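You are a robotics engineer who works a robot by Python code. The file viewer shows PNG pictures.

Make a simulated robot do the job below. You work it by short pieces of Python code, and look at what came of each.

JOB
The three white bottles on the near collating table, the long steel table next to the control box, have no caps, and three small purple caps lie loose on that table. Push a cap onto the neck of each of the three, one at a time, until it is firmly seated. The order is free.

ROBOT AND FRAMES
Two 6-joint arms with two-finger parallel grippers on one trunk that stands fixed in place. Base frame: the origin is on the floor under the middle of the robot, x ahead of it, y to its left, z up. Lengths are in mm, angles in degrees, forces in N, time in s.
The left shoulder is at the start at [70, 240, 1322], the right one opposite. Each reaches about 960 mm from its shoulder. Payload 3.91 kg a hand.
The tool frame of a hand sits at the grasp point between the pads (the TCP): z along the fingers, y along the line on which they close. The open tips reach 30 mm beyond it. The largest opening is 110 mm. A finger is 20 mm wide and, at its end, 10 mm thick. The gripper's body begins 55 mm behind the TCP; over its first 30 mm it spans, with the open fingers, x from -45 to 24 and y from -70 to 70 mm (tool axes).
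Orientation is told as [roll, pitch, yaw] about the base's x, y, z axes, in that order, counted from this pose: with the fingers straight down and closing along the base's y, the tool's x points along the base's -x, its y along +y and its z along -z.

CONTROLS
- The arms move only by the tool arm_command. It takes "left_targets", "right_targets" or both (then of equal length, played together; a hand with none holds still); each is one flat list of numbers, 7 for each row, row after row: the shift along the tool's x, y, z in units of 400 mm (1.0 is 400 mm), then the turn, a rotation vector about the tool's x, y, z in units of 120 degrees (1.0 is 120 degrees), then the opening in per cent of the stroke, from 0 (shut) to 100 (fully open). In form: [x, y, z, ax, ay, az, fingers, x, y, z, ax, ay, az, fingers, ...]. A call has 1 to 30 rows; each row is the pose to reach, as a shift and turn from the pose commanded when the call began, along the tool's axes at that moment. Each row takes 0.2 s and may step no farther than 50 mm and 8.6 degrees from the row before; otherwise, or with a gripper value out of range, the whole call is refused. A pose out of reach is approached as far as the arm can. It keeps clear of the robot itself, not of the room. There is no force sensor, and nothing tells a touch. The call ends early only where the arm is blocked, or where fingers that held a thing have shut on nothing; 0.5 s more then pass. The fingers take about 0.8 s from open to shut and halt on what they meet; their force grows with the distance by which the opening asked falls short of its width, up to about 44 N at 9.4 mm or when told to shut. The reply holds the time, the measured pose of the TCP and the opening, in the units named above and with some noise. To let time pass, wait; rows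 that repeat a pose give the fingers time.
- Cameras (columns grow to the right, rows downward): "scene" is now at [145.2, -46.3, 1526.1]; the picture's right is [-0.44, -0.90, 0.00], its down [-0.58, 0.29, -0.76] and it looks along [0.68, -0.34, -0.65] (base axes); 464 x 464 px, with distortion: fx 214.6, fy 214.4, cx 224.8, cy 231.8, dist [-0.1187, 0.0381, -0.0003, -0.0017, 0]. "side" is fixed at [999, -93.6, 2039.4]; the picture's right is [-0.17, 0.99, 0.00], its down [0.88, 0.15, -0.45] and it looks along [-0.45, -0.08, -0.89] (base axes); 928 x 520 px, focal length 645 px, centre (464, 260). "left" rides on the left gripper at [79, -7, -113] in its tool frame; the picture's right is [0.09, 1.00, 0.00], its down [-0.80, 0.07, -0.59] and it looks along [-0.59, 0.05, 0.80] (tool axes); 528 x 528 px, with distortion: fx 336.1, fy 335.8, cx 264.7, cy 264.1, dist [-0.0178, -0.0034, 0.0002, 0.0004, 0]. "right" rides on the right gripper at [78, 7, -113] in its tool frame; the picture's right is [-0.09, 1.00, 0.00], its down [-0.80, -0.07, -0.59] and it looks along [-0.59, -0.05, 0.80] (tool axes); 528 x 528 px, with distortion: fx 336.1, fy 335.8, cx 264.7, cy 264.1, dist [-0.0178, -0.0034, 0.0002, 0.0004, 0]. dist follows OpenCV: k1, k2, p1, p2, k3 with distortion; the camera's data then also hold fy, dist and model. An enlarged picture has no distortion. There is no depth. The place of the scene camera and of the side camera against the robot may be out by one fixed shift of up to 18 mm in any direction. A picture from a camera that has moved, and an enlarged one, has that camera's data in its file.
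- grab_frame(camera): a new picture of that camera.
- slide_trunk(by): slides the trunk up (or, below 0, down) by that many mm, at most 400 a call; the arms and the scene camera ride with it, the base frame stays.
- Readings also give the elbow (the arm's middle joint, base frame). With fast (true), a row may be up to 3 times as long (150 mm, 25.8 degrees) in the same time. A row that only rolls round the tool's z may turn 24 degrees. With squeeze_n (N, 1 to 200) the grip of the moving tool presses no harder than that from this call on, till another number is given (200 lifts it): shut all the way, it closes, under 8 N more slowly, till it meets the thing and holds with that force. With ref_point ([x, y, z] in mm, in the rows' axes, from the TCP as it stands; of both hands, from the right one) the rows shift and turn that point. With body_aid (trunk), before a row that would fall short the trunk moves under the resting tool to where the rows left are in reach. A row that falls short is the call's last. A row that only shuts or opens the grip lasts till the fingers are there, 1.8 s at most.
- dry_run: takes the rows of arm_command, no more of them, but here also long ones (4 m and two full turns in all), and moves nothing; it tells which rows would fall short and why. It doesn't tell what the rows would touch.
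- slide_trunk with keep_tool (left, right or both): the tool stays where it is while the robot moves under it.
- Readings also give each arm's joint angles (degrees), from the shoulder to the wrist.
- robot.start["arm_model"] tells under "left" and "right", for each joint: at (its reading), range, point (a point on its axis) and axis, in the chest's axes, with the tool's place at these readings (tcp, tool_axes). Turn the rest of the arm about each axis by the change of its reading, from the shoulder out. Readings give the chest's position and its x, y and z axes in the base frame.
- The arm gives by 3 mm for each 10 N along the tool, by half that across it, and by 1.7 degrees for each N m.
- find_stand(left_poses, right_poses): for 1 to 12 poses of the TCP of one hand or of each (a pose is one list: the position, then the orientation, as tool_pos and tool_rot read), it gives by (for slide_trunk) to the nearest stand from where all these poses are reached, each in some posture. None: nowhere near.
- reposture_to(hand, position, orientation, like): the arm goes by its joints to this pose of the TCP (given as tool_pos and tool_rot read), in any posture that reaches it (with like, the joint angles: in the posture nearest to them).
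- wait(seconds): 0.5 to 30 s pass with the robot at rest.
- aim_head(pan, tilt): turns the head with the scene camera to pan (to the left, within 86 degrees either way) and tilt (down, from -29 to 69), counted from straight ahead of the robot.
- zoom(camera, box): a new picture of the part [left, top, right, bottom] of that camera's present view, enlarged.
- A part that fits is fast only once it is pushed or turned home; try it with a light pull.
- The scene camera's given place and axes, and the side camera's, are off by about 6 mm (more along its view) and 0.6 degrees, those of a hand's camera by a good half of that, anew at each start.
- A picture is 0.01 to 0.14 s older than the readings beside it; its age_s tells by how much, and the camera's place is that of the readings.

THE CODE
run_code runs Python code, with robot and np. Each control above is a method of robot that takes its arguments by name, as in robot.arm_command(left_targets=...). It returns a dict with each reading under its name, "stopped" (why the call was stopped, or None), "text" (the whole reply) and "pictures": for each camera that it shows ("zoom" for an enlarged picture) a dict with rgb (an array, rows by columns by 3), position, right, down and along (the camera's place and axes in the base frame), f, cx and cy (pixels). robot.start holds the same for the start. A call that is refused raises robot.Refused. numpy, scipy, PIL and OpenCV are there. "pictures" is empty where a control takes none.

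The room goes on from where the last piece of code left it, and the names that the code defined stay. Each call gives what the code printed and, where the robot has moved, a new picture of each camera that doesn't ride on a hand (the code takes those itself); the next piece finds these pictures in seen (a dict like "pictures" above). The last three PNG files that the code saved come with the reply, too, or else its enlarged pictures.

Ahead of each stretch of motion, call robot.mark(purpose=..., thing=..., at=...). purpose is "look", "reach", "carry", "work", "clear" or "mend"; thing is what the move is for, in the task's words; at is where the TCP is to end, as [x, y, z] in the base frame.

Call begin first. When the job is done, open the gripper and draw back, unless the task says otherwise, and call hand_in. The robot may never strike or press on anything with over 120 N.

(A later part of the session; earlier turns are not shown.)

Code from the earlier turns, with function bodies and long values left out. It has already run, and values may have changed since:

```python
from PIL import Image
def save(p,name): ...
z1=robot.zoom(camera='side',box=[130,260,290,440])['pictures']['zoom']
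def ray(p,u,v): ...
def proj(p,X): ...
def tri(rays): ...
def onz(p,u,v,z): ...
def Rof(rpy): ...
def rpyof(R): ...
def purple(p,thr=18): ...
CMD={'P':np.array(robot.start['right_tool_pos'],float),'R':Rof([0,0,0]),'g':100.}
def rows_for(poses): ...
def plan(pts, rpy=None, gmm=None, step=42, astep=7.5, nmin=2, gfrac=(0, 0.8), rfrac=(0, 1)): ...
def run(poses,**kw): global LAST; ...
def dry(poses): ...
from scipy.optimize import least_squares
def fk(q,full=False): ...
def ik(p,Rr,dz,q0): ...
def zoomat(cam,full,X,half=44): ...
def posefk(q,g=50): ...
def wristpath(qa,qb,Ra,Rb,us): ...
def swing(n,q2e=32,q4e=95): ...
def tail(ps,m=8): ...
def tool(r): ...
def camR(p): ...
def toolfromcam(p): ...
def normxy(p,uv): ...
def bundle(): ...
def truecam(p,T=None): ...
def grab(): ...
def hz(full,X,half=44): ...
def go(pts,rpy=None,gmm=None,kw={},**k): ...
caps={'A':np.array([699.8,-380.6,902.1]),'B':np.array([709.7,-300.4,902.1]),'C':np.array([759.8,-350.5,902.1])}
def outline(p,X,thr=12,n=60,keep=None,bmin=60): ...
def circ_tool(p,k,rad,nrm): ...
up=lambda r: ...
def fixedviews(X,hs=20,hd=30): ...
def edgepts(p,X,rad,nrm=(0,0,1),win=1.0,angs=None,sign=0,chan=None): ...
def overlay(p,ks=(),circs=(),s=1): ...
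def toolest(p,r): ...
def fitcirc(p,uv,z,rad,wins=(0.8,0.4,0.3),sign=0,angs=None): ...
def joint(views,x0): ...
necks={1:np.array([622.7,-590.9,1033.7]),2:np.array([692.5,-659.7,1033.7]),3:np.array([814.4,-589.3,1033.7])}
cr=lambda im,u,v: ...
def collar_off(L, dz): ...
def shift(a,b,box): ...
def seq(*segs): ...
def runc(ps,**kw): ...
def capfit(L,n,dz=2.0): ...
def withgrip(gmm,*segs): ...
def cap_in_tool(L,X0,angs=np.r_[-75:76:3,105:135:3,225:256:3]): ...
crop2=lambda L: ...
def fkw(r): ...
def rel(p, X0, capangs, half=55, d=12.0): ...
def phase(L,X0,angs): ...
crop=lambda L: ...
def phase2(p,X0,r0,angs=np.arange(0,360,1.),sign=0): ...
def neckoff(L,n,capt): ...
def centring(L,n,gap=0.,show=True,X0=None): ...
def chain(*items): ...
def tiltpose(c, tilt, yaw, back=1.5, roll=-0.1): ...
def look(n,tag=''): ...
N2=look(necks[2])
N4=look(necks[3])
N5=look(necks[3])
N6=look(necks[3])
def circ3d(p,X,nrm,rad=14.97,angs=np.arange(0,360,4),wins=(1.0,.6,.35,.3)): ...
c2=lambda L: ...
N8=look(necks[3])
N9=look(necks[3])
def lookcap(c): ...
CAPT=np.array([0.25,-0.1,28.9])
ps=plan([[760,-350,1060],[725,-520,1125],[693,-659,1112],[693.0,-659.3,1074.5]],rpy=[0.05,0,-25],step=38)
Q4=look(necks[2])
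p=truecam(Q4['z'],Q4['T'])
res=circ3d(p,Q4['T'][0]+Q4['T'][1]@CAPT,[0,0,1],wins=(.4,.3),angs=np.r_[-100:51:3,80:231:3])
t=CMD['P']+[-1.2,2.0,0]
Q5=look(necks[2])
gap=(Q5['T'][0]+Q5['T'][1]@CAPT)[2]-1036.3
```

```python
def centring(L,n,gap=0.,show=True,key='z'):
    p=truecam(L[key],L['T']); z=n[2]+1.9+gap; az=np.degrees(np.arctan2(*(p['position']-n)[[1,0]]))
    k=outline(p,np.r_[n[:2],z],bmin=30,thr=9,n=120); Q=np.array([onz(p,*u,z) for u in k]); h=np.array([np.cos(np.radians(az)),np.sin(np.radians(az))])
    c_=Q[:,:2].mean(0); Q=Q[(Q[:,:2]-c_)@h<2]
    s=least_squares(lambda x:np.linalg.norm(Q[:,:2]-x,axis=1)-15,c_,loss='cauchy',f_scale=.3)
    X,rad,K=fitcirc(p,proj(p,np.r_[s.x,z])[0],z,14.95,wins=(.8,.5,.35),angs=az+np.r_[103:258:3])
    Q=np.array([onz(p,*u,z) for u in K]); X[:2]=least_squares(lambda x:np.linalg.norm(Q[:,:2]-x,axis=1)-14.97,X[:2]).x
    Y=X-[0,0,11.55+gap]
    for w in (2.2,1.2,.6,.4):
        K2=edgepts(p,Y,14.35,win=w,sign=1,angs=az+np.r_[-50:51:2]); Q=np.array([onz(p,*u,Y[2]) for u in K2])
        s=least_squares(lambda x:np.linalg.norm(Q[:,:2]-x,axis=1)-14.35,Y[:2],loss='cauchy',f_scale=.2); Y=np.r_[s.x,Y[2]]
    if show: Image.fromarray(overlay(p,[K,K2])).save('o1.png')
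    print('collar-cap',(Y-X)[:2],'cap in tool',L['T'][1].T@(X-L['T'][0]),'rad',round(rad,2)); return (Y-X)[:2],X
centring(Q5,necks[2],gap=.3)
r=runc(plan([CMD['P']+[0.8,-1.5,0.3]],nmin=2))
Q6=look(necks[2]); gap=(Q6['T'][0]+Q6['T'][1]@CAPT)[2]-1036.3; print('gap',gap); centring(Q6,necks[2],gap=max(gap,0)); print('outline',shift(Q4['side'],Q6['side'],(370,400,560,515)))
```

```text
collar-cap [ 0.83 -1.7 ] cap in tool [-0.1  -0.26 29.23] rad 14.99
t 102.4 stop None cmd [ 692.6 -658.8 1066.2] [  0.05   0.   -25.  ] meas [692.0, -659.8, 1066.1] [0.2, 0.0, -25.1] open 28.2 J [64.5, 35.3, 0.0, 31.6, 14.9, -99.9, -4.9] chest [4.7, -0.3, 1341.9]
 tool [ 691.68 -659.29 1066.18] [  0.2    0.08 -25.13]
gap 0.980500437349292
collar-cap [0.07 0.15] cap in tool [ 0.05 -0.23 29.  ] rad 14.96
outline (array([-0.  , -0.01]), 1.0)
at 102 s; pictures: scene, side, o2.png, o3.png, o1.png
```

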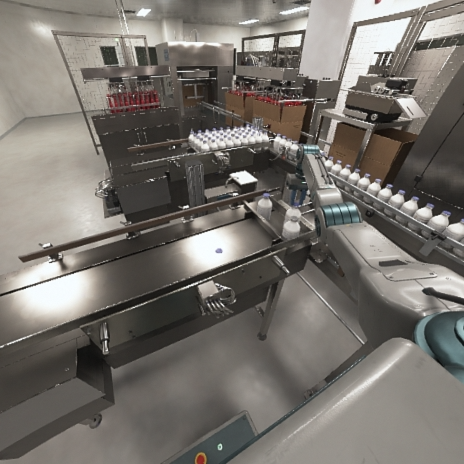

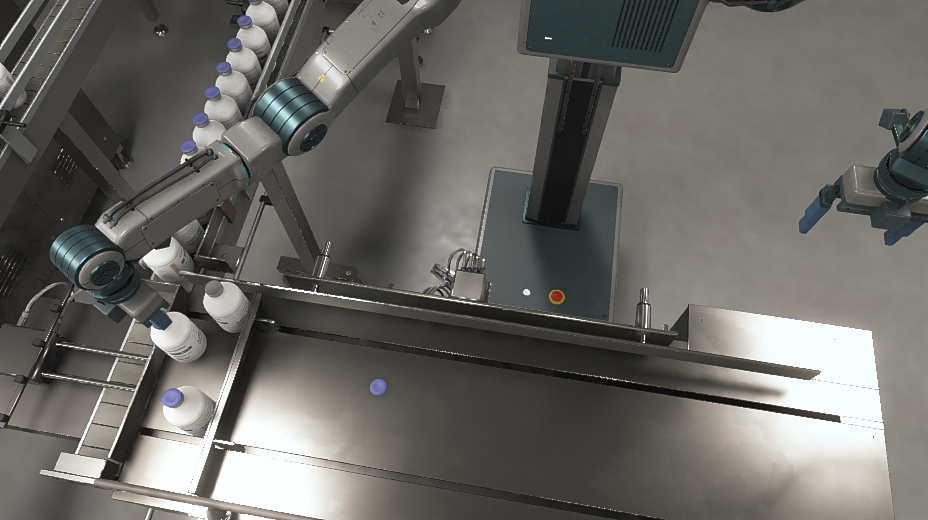

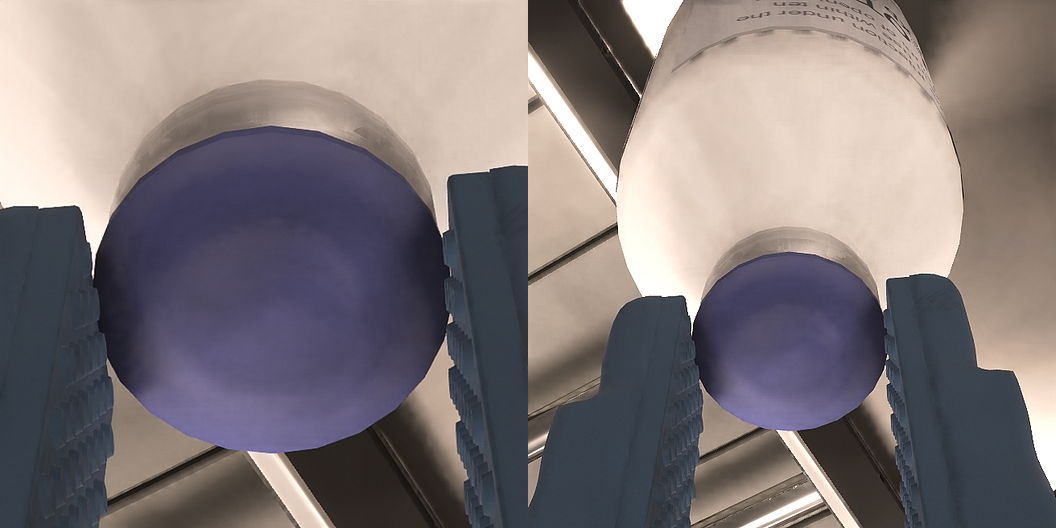

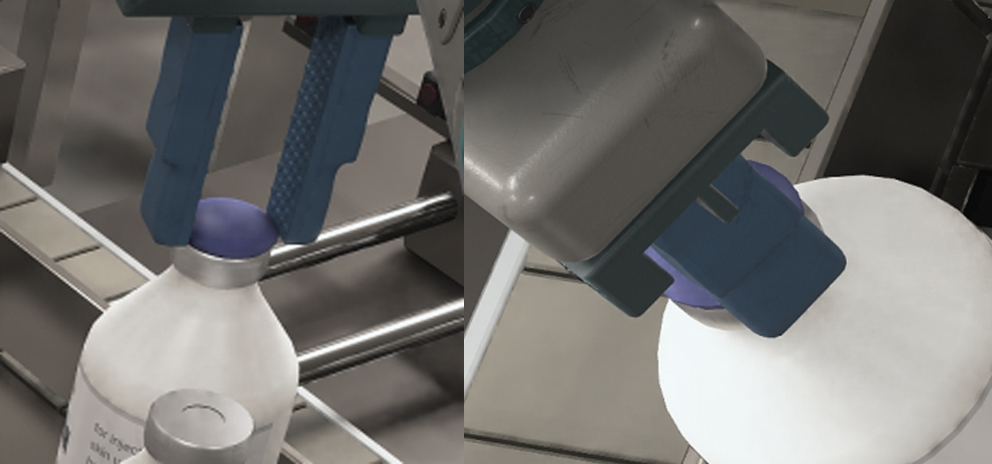

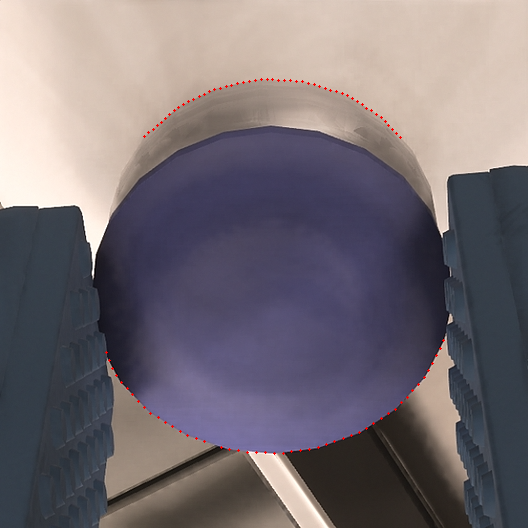

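```python
for nm,L,z in (('N2',N2,1036.4),('N5',N5,1038.1),('N6',N6,1037.8),('N8',N8,1036.3)):
    p=truecam(L['z'],L['T']); d,X=centring(L,np.r_[(necks[2] if nm=='N2' else necks[3])[:2],z-1.9],show=False); print(nm,phase2(p,X,14.97,np.arange(-100,50,1.)))
def oncyl(p,uv,c,rad=33.5):
    o,d=ray(p,*uv); a=d[:2]@d[:2]; b=2*d[:2]@(o[:2]-c); cc=(o[:2]-c)@(o[:2]-c)-rad**2; t=(-b-np.sqrt(b*b-4*a*cc))/(2*a); X=o+t*d; return np.degrees(np.arctan2(X[1]-c[1],X[0]-c[0])),X[2]
for uv,c_ in (((513,185),(626.2,-590)),((411,251),(696.6,-658.3)),((410,494),(818,-587.6))): print(oncyl(z1,uv,np.array(c_)))
```

```text
collar-cap [-0.3   0.38] cap in tool [ 6.63 -0.02 27.15] rad 14.97
N2 (array([ 692.52, -659.86, 1036.4 ]), np.float64(14.953), np.float64(0.5), np.float64(0.025))
collar-cap [-0.99  0.84] cap in tool [ 6.64 -0.03 27.01] rad 14.95
N5 (array([ 813.69, -589.23, 1038.1 ]), np.float64(14.936), np.float64(0.62), np.float64(0.025))
collar-cap [-1.53  0.87] cap in tool [12.28  0.59 34.89] rad 14.98
N6 (array([ 814.43, -589.14, 1037.8 ]), np.float64(14.958), np.float64(0.42), np.float64(0.027))
collar-cap [-0.15  0.18] cap in tool [11.36  0.24 35.85] rad 14.98
N8 (array([ 814.13, -589.43, 1036.3 ]), np.float64(14.951), np.float64(-0.12), np.float64(0.026))
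(np.float64(12.842949169935203), np.float64(959.3960492734029))
(np.float64(64.31587842864474), np.float64(961.8603029467033))
(np.float64(18.345674126703056), np.float64(960.3087385341857))
at 102 s; pictures: none, as the robot has not moved
```

```python
def edge_fit(p,X,rad,angs,sign=0,wins=(2,1,.6)):
    for w in wins:
        K=edgepts(p,X,rad,win=w,angs=angs,sign=sign); Q=np.array([onz(p,*u,X[2]) for u in K])
        X=np.r_[least_squares(lambda x:np.linalg.norm(Q[:,:2]-x,axis=1)-rad,X[:2],loss='cauchy',f_scale=.2).x,X[2]]
    return X,K
ims=[]
for nm,L in (('N5',N5),('N6',N6),('N8',N8),('N9',N9)):
    p=L['side']; X,K=edge_fit(p,onz(p,447,275,1046),14.97,np.r_[-115:-15:3]); ims.append(overlay(p,[K])[150:420,330:620])
    p2=L['scene']; X2,K2=edge_fit(p2,onz(p2,227,228,1046),14.97,np.r_[-120:50:4]); Y2,K3=edge_fit(p2,onz(p2,222,258,1034.5),14.35,np.r_[95:195:4],sign=1)
    print(nm,'side cap',X,'bottle px',shift(N4['side'],L['side'],(370,430,560,515))[0],'scene collar-cap',Y2-X2)
Image.fromarray(np.hstack(ims)).save('o1.png')
print('view',(N5['side']['position']-X)/np.linalg.norm(N5['side']['position']-X), proj(N5['side'],[X,X+[1,0,0],X+[0,1,0],X+[0,0,1]]))
```

```text
N5 side cap [ 817.22 -587.59 1046.  ] bottle px [ 1.33 -3.72] scene collar-cap [ -2.47   2.31 -11.5 ]
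N6 side cap [ 817.78 -587.99 1046.  ] bottle px [ 1.82 -3.56] scene collar-cap [ -3.3    2.09 -11.5 ]
N8 side cap [ 821.48 -587.86 1046.  ] bottle px [ 1.62 -3.88] scene collar-cap [ -1.16   0.57 -11.5 ]
N9 side cap [ 821.62 -587.28 1046.  ] bottle px [ 1.84 -4.12] scene collar-cap [ -0.98   1.09 -11.5 ]
view [0.16 0.44 0.88] [[453.27 285.7 ]
 [451.19 291.14]
 [458.57 286.65]
 [451.01 284.26]]
at 102 s; pictures: o1.png
```

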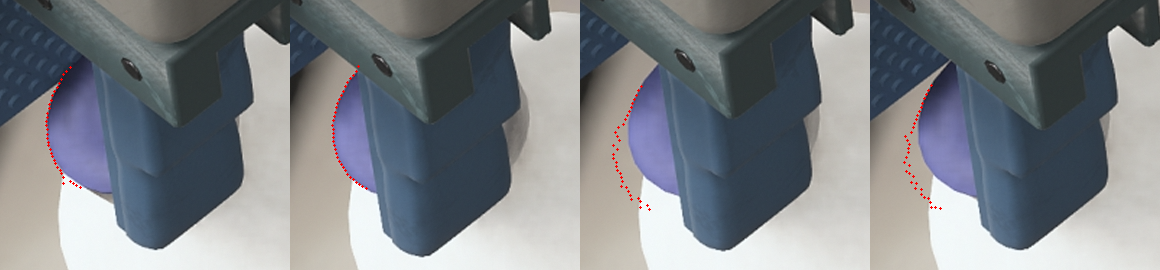

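```python
p=N8['side']; X,K=edge_fit(p,np.array([817.8,-587.2,1046]),14.97,np.r_[-115:-15:3],wins=(1.5,.8,.5)); print('N8',X)
robot.mark(purpose='work',thing='second purple cap on the bottle neck',at=[691.7,-659.4,1065])
c2p=CMD['P']+[0,0,-1.2]
r=runc(plan([c2p,c2p+20*np.array([.06,-.12,-1])],rpy=[0.5,0.5,-25],nmin=6),squeeze_n=200)
Q7=look(necks[2]); centring(Q7,necks[2]); print('outline',shift(Q4['side'],Q7['side'],(370,400,560,515)))
r=runc(chain(dict(pts=[c2p+[0,0,-1]],rpy=[0.05,0,-25],nmin=5),dict(pts=[c2p+[0,0,3]],nmin=3)))
Q8=look(necks[2]); gap=Q8['T'][0][2]-Q7['T'][0][2]; print(gap); centring(Q8,necks[2]+[0,0,gap]); print('outline',shift(Q4['side'],Q8['side'],(370,400,560,515)))
Image.fromarray(np.hstack([Q7['z']['rgb'],Q8['z']['rgb']])).save('o2.png')
```

```text
N8 [ 817.64 -587.11 1046.  ]
t 103.8 stop None cmd [ 693.8 -661.2 1045. ] [  0.5   0.5 -25. ] meas [691.8, -659.8, 1063.6] [0.2, -0.8, -25.1] open 28.0 J [66.0, 35.0, 0.0, 27.6, 13.9, -96.9, -5.6] chest [-1.3, 3.8, 1342.6]
 tool [ 692.21 -659.88 1063.85] [  0.14  -0.73 -25.13]
collar-cap [ 0.86 -0.1 ] cap in tool [ 0.83 -0.2  27.64] rad 14.92
outline (array([ 0.16, -0.08]), 0.998)
t 105.8 stop None cmd [ 692.6 -658.8 1068. ] [  0.05   0.   -25.  ] meas [693.0, -659.1, 1066.4] [0.1, 0.0, -25.2] open 28.0 J [64.5, 35.2, 0.0, 31.8, 14.8, -100.1, -4.7] chest [4.2, -0.3, 1340.4]
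 tool [ 693.12 -658.78 1066.59] [  0.15   0.03 -25.19]
2.744975003979107
collar-cap [-1.06 -0.32] cap in tool [ 0.83 -0.18 27.65] rad 14.94
outline (array([0.06, 0.02]), 1.0)
at 106 s; pictures: scene, side, o3.png, o1.png, o2.png
```

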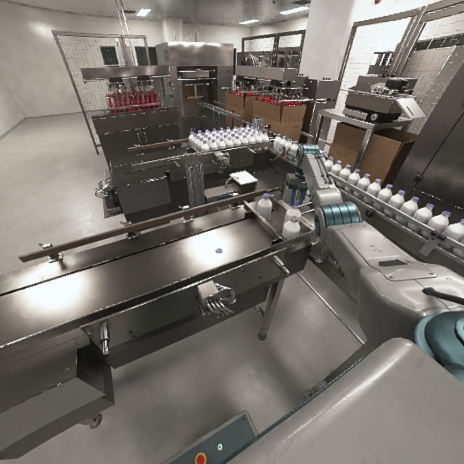

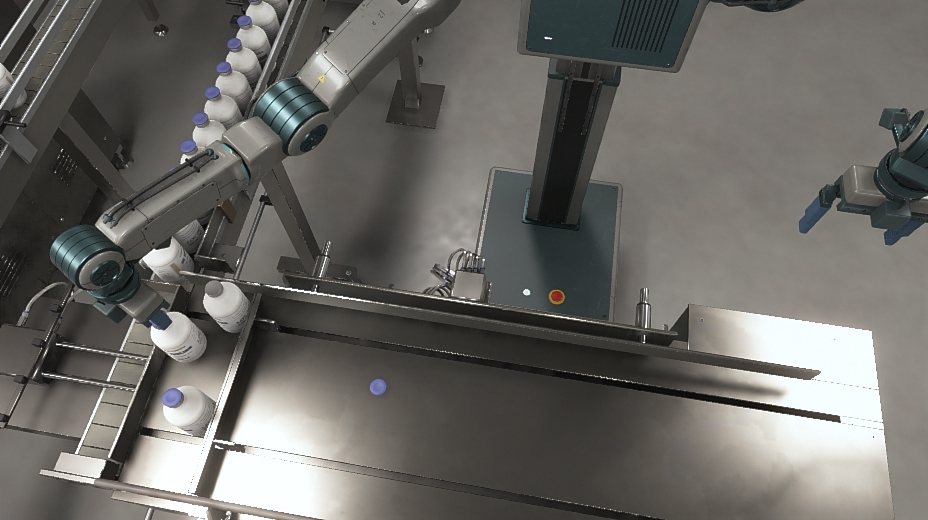

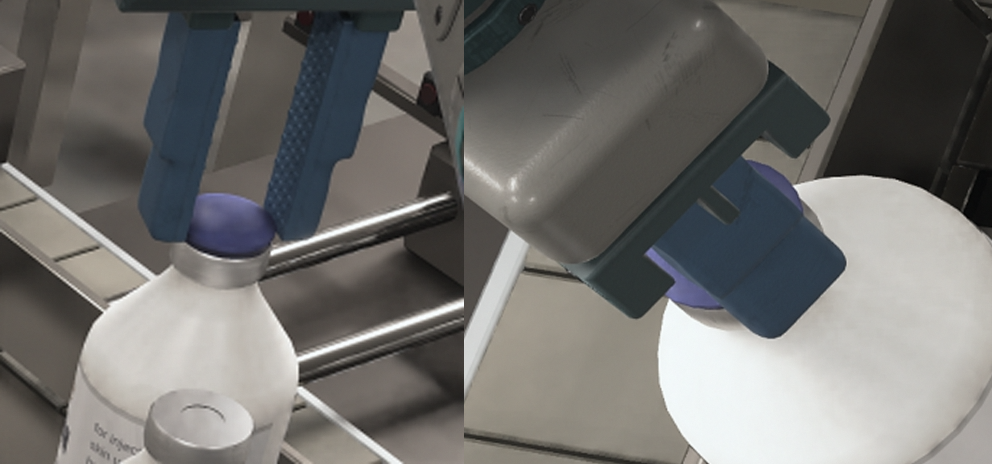

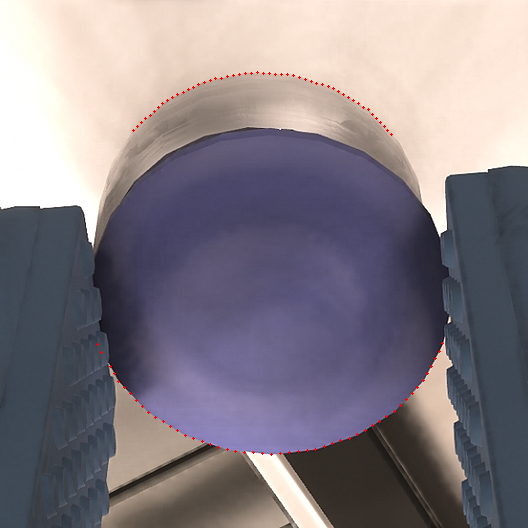

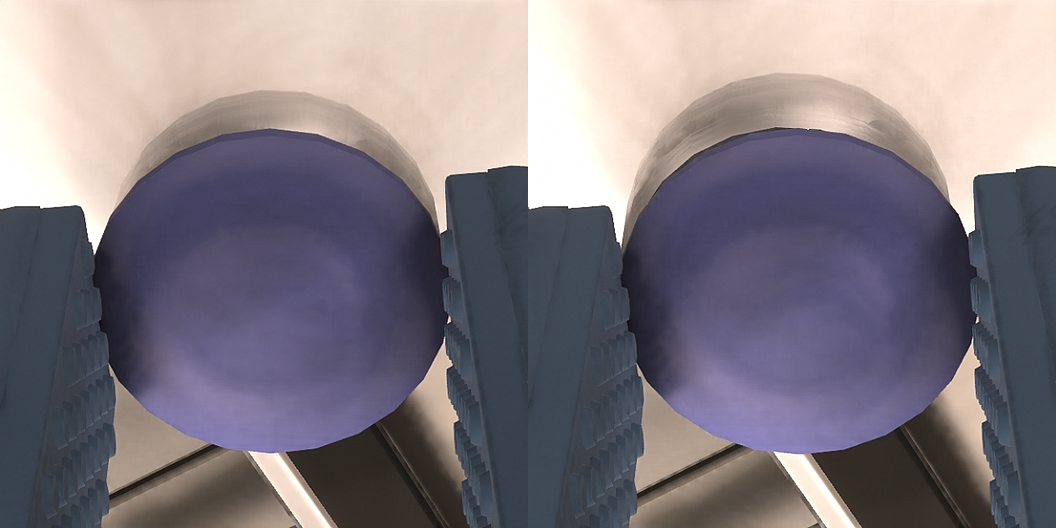

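```python
CAPT=np.array([0.55,-0.17,28.1])
robot.mark(purpose='mend',thing='second purple cap',at=[623.1,-590.7,1065])
r=robot.slide_trunk(by=32); LAST=r; CMD['P']=CMD['P']+[0,0,32]; print(r['right_tool_pos'],r['chest position'])
r=runc(plan([[650,-617,1100],[623.4,-590.3,1092],[623.4,-590.3,1073]],step=30))
Q9=look(necks[1]); p=truecam(Q9['z'],Q9['T']); res=circ3d(p,Q9['T'][0]+Q9['T'][1]@CAPT,[0,0,1],wins=(.4,.3),angs=np.r_[-100:51:3,80:231:3]); print(Q9['T'][1].T@(res[0]-Q9['T'][0]),res[1]); d=neckoff(Q9,necks[1],CAPT)
```

```text
[692.1, -659.0, 1099.8] [3.0, -0.5, 1374.2]
t 108.3 stop None cmd [ 623.4 -590.3 1073. ] [  0.05   0.   -25.  ] meas [623.2, -590.1, 1072.5] [0.1, 0.1, -25.2] open 28.0 J [40.6, 38.5, 0.0, 68.1, 30.9, -112.3, 10.7] chest [4.9, -1.0, 1375.2]
 tool [ 622.87 -590.28 1072.78] [  0.08   0.14 -25.17]
[ 0.43  0.24 28.03] [ 0.51 -0.04]
neck [ 621.57 -590.65 1034.3 ] neck-cap [ -0.69  -0.51 -10.38]
at 108 s; pictures: scene, side, o2.png, o3.png, o1.png
```

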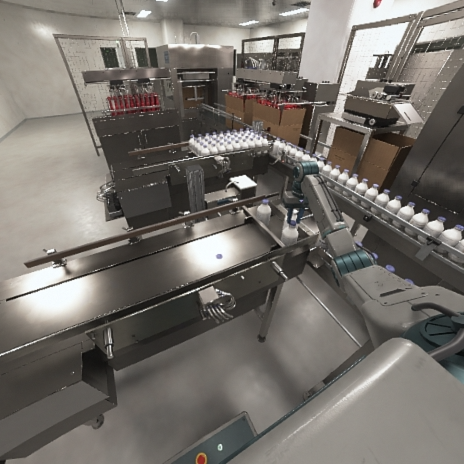

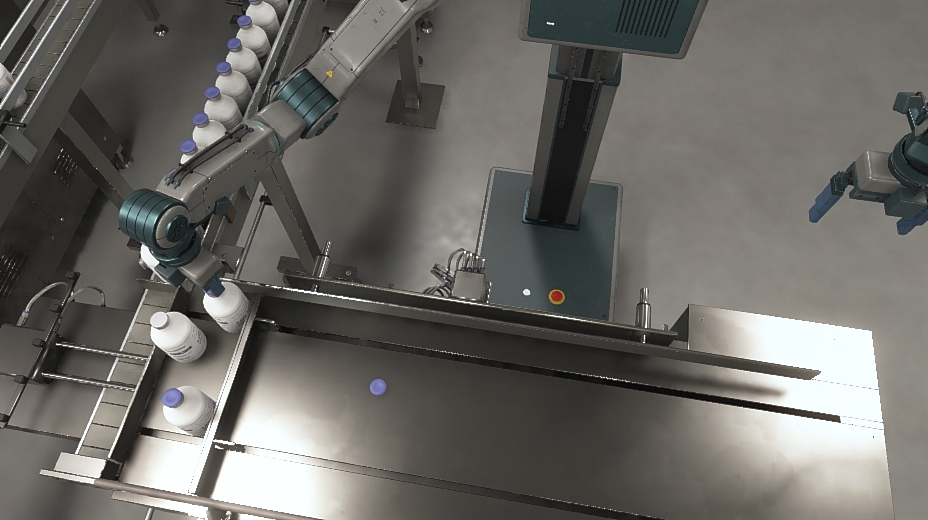

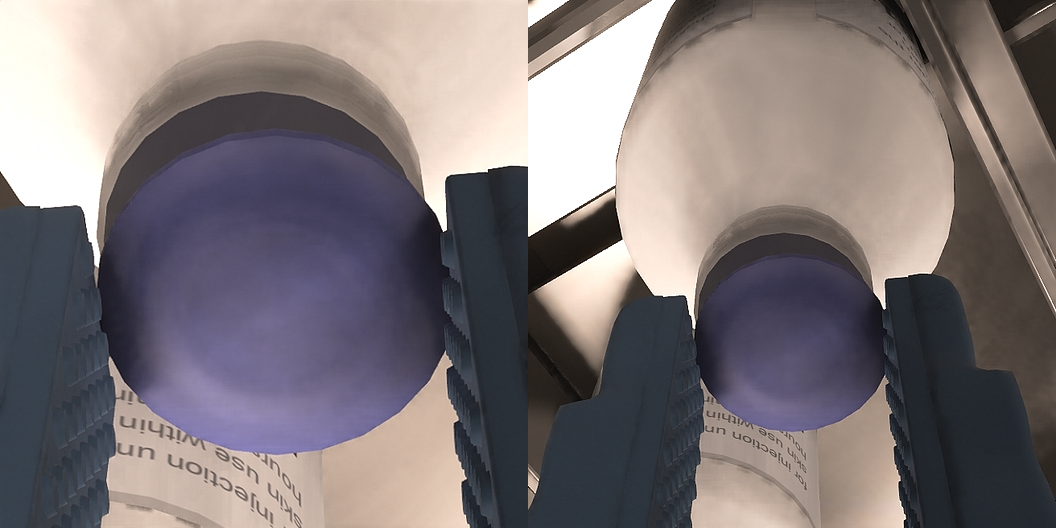

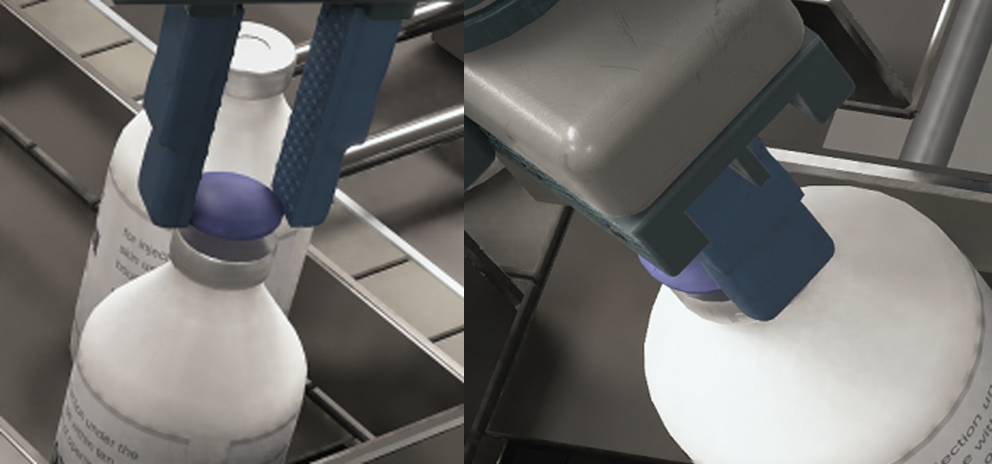

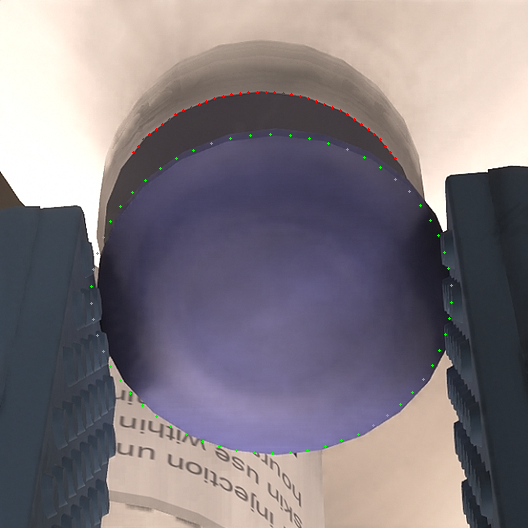

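```python
CAPT=np.array([0.45,0.15,28.05]); t=CMD['P']+[-0.7,-0.75,0]
robot.mark(purpose='work',thing='second purple cap on the bottle neck',at=[622.6,-590.9,1064.4])
r=runc(plan([t+[0,0,-2],t+[0,0,-8.6]],nmin=4))
Q10=look(necks[1]); gap=(Q10['T'][0]+Q10['T'][1]@CAPT)[2]-1036.3; print('gap',gap); centring(Q10,necks[1],gap=max(gap,0)); print('outline',shift(Q9['side'],Q10['side'],(360,380,560,515)))
```

```text
t 109.4 stop None cmd [ 622.7  -591.05 1064.4 ] [  0.05   0.   -25.  ] meas [623.1, -592.3, 1065.8] [0.1, -0.1, -25.2] open 28.0 J [40.0, 38.5, 0.0, 67.8, 31.0, -111.3, 10.6] chest [3.5, 0.5, 1373.8]
 tool [ 623.08 -591.69 1065.81] [  0.09  -0.06 -25.21]
gap 1.4590812133244526
collar-cap [0.34 0.34] cap in tool [ 0.38 -0.1  28.15] rad 14.94
outline (array([-0.33,  0.02]), 1.0)
at 109 s; pictures: scene, side, o2.png, o3.png, o1.png
```

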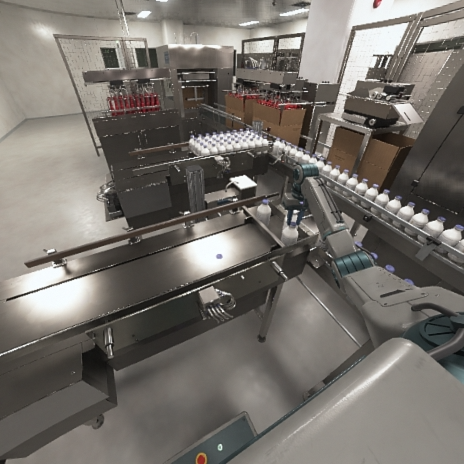

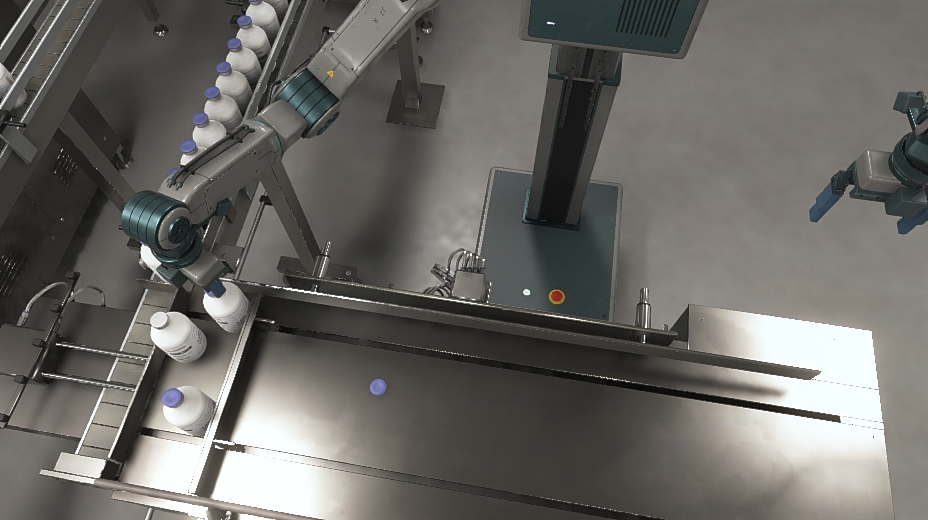

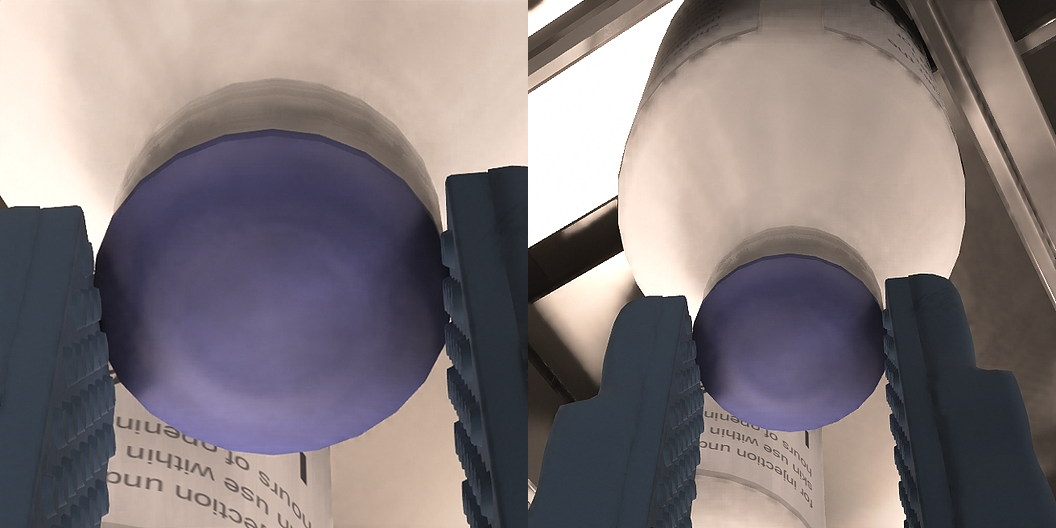

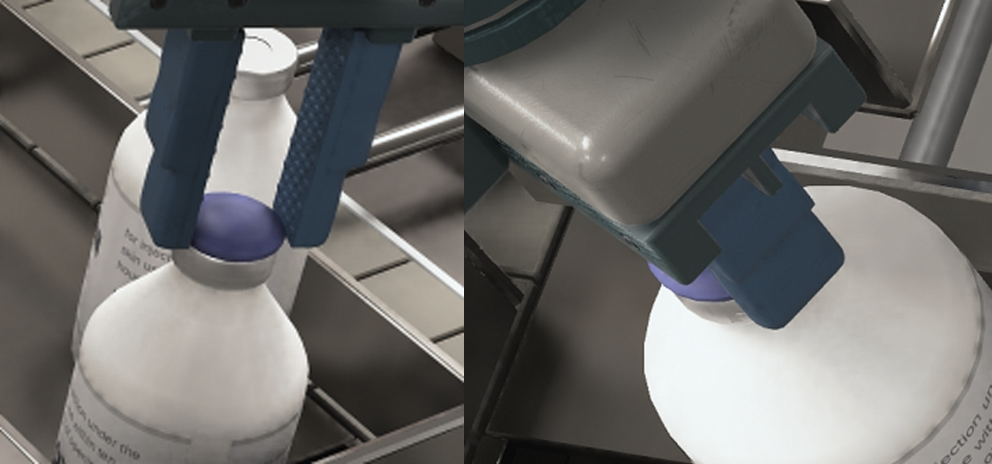

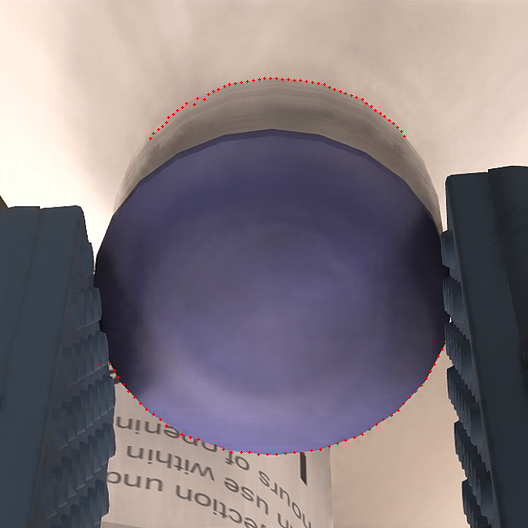

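```python
c1p=CMD['P']+[0,0.2,0]
r=runc(plan([c1p+20*np.array([.08,-.12,-1])],rpy=[0.4,0.5,-25],nmin=6))
Q11=look(necks[1]); centring(Q11,necks[1]); print('outline',shift(Q9['side'],Q11['side'],(360,380,560,515)))
p=truecam(Q11['z'],Q11['T']); res=circ3d(p,Q11['T'][0]+Q11['T'][1]@CAPT,[0,0,1],wins=(.5,.3),angs=np.r_[-100:51:3,80:231:3]); print(res[0],Q11['T'][1].T@(res[0]-Q11['T'][0]),res[1])
Image.fromarray(np.hstack([c2(Q10),c2(Q11)])).save('o1.png')
```

```text
t 111.0 stop None cmd [ 624.3  -593.25 1044.4 ] [  0.4   0.5 -25. ] meas [622.9, -590.6, 1063.7] [0.2, -0.4, -25.1] open 28.4 J [40.5, 38.1, 0.0, 65.8, 30.4, -110.0, 9.6] chest [-1.9, 6.2, 1374.8]
 tool [ 622.85 -591.2  1064.19] [  0.16  -0.38 -25.16]
collar-cap [-0.12  0.15] cap in tool [ 0.11 -0.05 27.99] rad 14.99
outline (array([-0.31, -0.04]), 1.0)
[ 622.41 -590.86 1036.67] [ 0.72  0.04 27.51] [-1.54  1.21]
at 111 s; pictures: scene, side, o2.png, o3.png, o1.png
```

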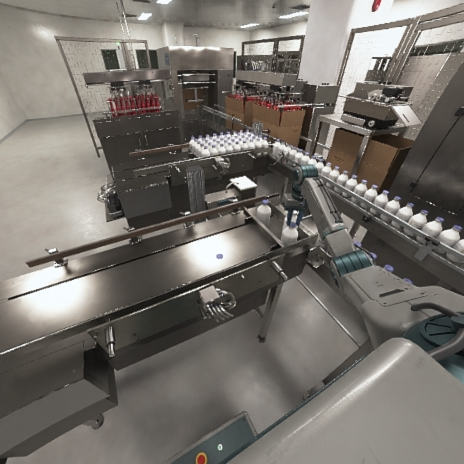

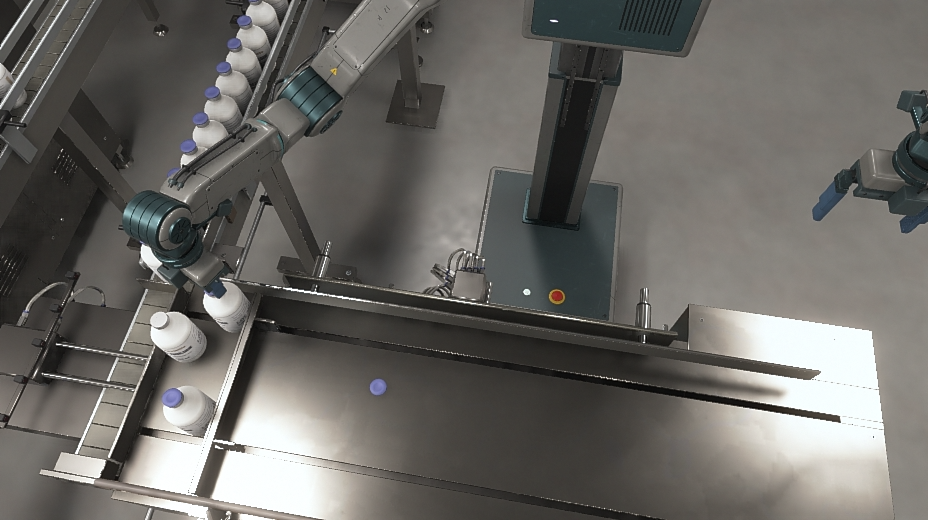

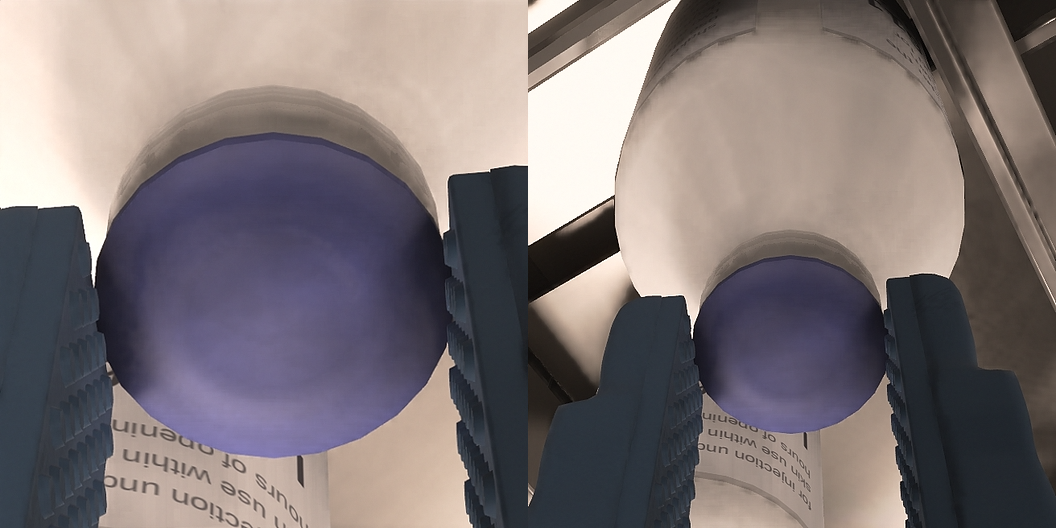

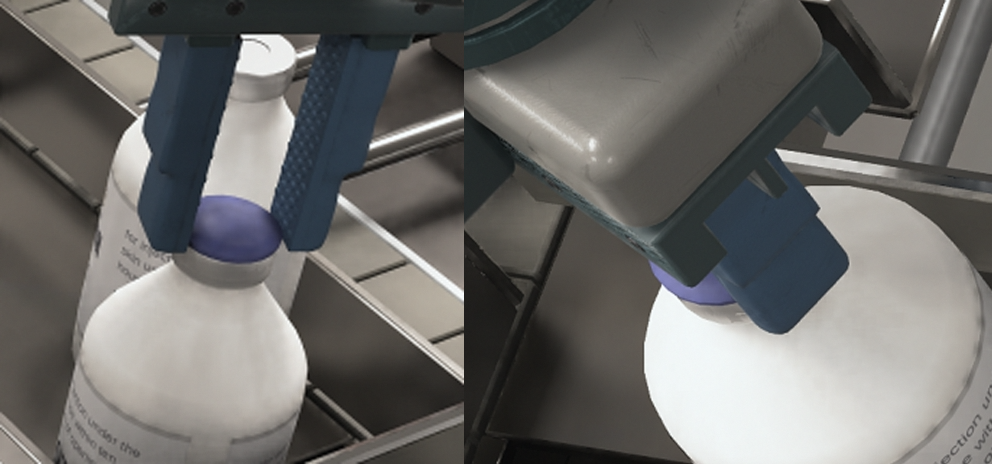

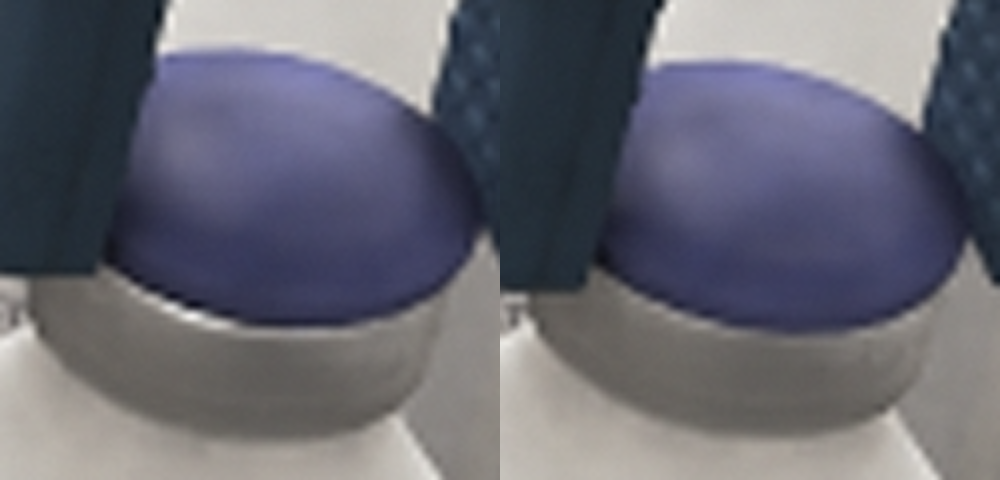

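```python
r=runc(plan([c1p+[0,0,-1.5]],rpy=[0.05,0,-25],nmin=5))
r=runc(plan([c1p+[0,0,3.5]],nmin=4),squeeze_n=14)
Q12=look(necks[1]); gap=Q12['T'][0][2]-Q11['T'][0][2]; print(gap); centring(Q12,necks[1]+[0,0,gap]); print('outline',shift(Q9['side'],Q12['side'],(360,380,560,515)),'scene',shift(Q9['scene'],Q12['scene'],(90,310,320,450)))
Image.fromarray(np.hstack([c2(Q11),c2(Q12)])).save('o1.png')
```

```text
t 112.3 stop None cmd [ 622.7  -590.85 1062.9 ] [  0.05   0.   -25.  ] meas [623.1, -590.5, 1063.8] [0.0, -0.1, -25.1] open 28.4 J [39.9, 38.4, 0.0, 67.9, 30.8, -111.3, 10.6] chest [4.1, -1.3, 1372.7]
t 113.2 stop None cmd [ 622.7  -590.85 1067.9 ] [  0.05   0.   -25.  ] meas [622.9, -592.5, 1066.6] [0.0, 0.0, -25.1] open 28.7 J [39.8, 38.5, 0.0, 68.1, 31.0, -111.6, 10.7] chest [4.5, -0.9, 1374.7]
 tool [ 622.16 -591.96 1066.53] [  0.04   0.08 -25.16]
2.3400485225965895
collar-cap [-0.07  0.18] cap in tool [ 0.15 -0.02 27.99] rad 15.0
outline (array([-3.57, -5.47]), 0.989) scene (array([ 4.38, -2.25]), 0.988)
at 113 s; pictures: scene, side, o2.png, o3.png, o1.png
```

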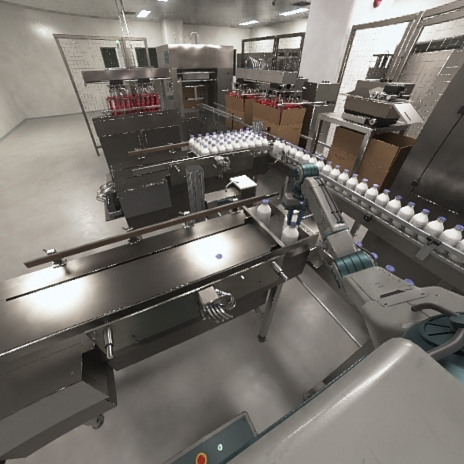

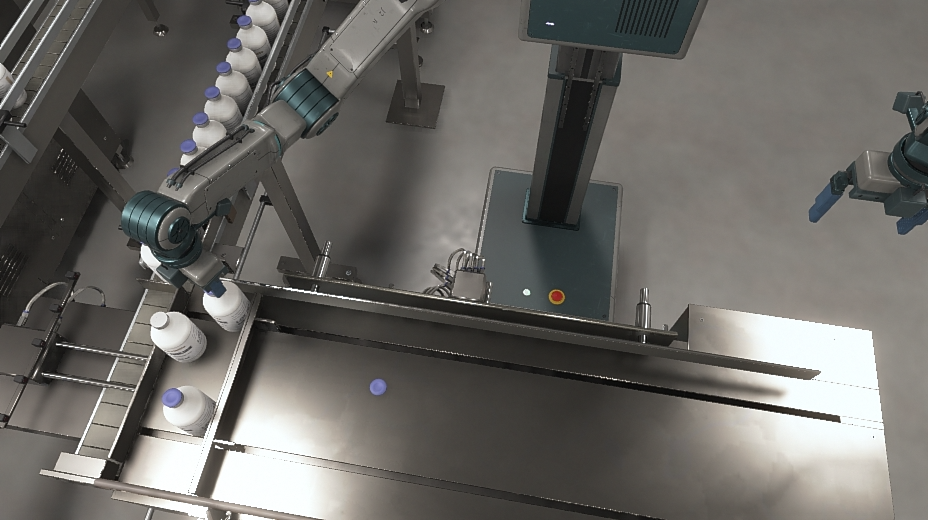

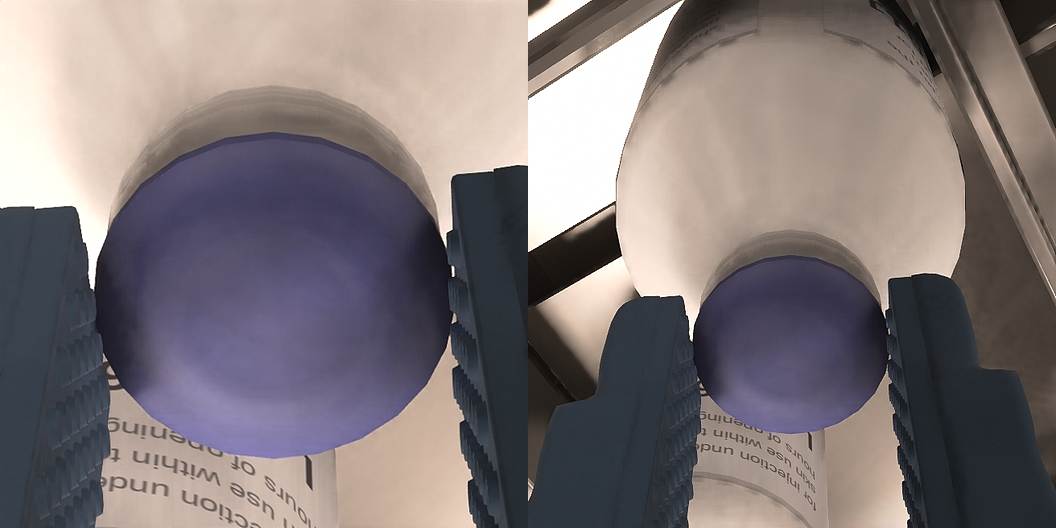

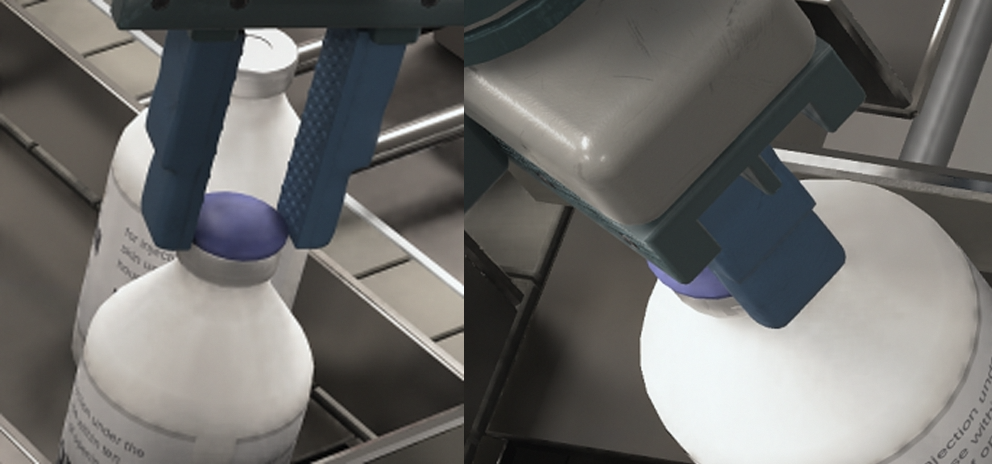

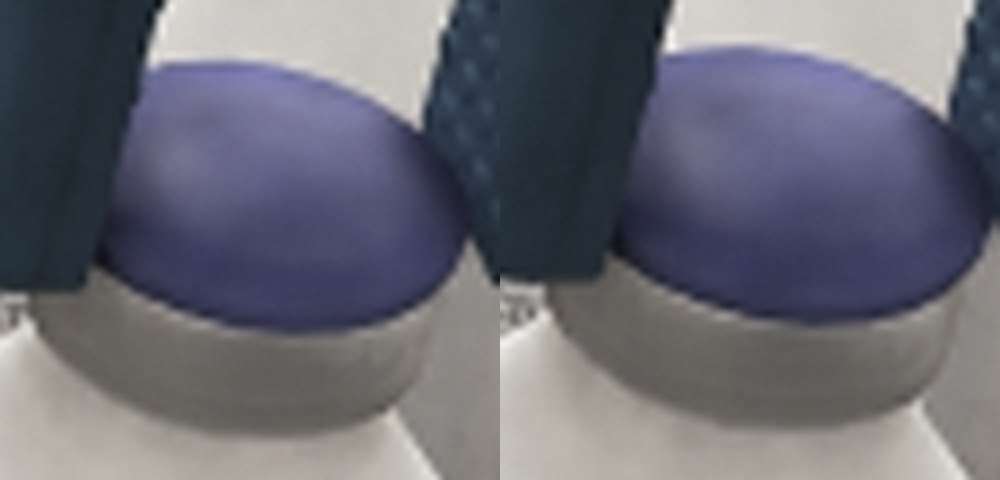

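```python
robot.mark(purpose='clear',thing='capped near bottle',at=[622.7,-590.9,1064])
r=runc(chain(dict(pts=[c1p+[0,0,-0.8]],nmin=3),42),squeeze_n=14)
ps=plan([[622.7,-590.9,1125],[700,-440,1090],[710,-300.4,1050],[710,-300.4,937]],rpy=[0.05,0,-25])
ps=[(p,Rof([0.05,-6*np.sin(np.pi*(i+1)/len(ps))**2,-25]),g) for i,(p,Rr,g) in enumerate(ps)]
q=np.array(LAST['right_joint angles'])
for p,Rr,g in ps:
    q,e,el=ik(p,Rr,52,q); print(p,round(g),q,el)
dry(ps)
```

```text
t 114.4 stop None cmd [ 622.7  -590.85 1063.6 ] [  0.05   0.   -25.  ] meas [622.4, -591.9, 1062.0] [0.0, 0.0, -25.1] open 41.9 J [39.8, 38.4, 0.0, 67.9, 30.9, -111.3, 10.6] chest [3.8, -2.0, 1373.9]
[ 623.02 -590.22 1069.74] 38 [  40.4    38.19    0.     67.38   30.42 -111.36   10.19] [ 295.   -492.93 1142.57]
[ 627.71 -580.48 1084.29] 38 [  41.16   37.63    0.     69.29   29.96 -112.7    11.26] [ 299.68 -489.74 1143.68]
[ 639.58 -553.6  1093.19] 38 [  41.89   35.01    0.     71.78   27.86 -113.87   13.2 ] [ 310.02 -474.66 1138.38]
[ 654.29 -516.6  1093.05] 38 [  42.21   30.96    0.     74.06   24.46 -114.32   15.28] [ 321.96 -450.38 1128.06]
[ 667.64 -479.1  1087.05] 38 [  42.21   26.61    0.     75.56   20.64 -114.13   16.92] [ 332.07 -423.11 1116.98]
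[ 679.44 -441.94 1077.03] 38 [  42.14   22.15    0.     76.1    16.63 -113.59   18.16] [ 340.59 -394.   1106.84]
[ 689.65 -405.54 1063.23] 38 [  42.05   17.73    0.     75.59   12.75 -112.73   19.16] [ 347.42 -364.31 1098.44]
[ 698.1  -370.64 1045.05] 38 [  41.93   13.57    0.     73.97    9.3  -111.44   20.08] [ 352.21 -335.68 1091.88]
[ 704.5  -338.94 1021.18] 38 [  41.68    9.94    0.     71.25    6.56 -109.46   21.  ] [ 354.49 -310.22 1086.67]
[ 708.43 -314.21  990.34] 38 [  41.21    7.23    0.     67.47    4.78 -106.46   21.8 ] [ 354.02 -291.04 1082.16]
[ 709.76 -303.07  961.59] 38 [  40.87    6.05    0.     63.55    4.29 -103.42   22.12] [ 352.97 -282.65 1079.79]
[ 709.99 -300.56  943.19] 38 [  40.84    5.78    0.     60.68    4.41 -101.4    22.11] [ 352.9  -280.74 1079.45]
[ 710.  -300.4  937. ] 38 [  40.87    5.76    0.     59.63    4.5  -100.7    22.06] [ 353.08 -280.58 1079.6 ]
DRY every row is in reach
at 114 s; pictures: scene, side
```

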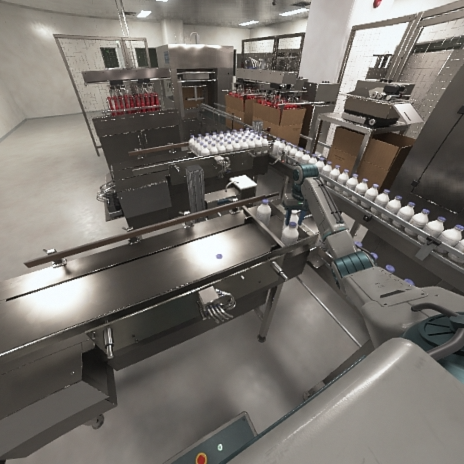

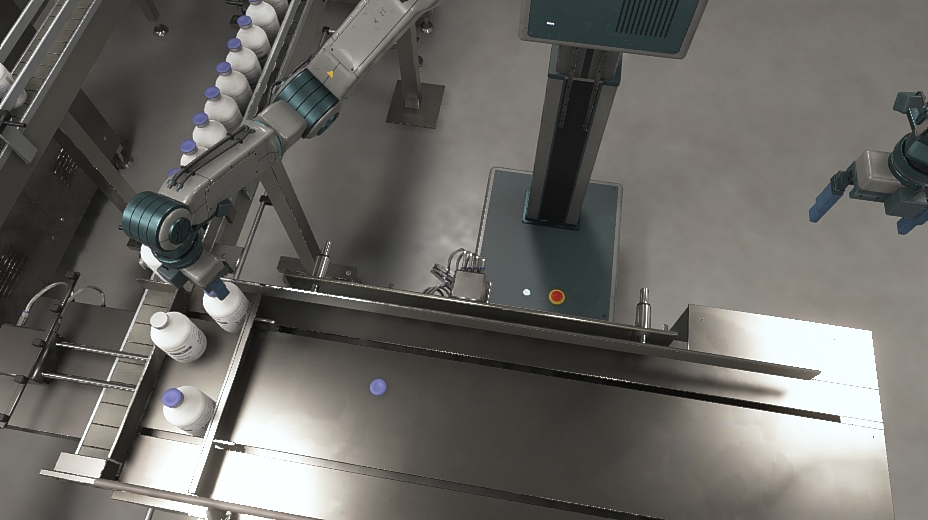

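```python
robot.mark(purpose='reach',thing='third purple cap',at=[709.6,-300.4,930.5])
r=runc(ps,squeeze_n=200)
S1,X,X3=lookcap(caps['B'])
```

```text
t 118.2 stop None cmd [ 710.  -300.4  937. ] [  0.05   0.   -25.  ] meas [708.6, -301.3, 937.3] [-0.1, -0.4, -24.8] open 41.9 J [40.2, 5.8, 0.0, 61.4, 4.3, -101.3, 21.9] chest [4.0, 0.1, 1373.0]
 tool [ 708.55 -301.4   937.53] [ -0.12  -0.29 -24.83]
cap [ 709.8 -300.7  902.1] 15.04 3d [ 709.38 -300.46  902.99] [ 0.2  -0.01] in tool [-0.66  1.24 35.44] [-0.18  1.27 34.54]
at 118 s; pictures: scene, side, o2.png, o3.png, o1.png
```

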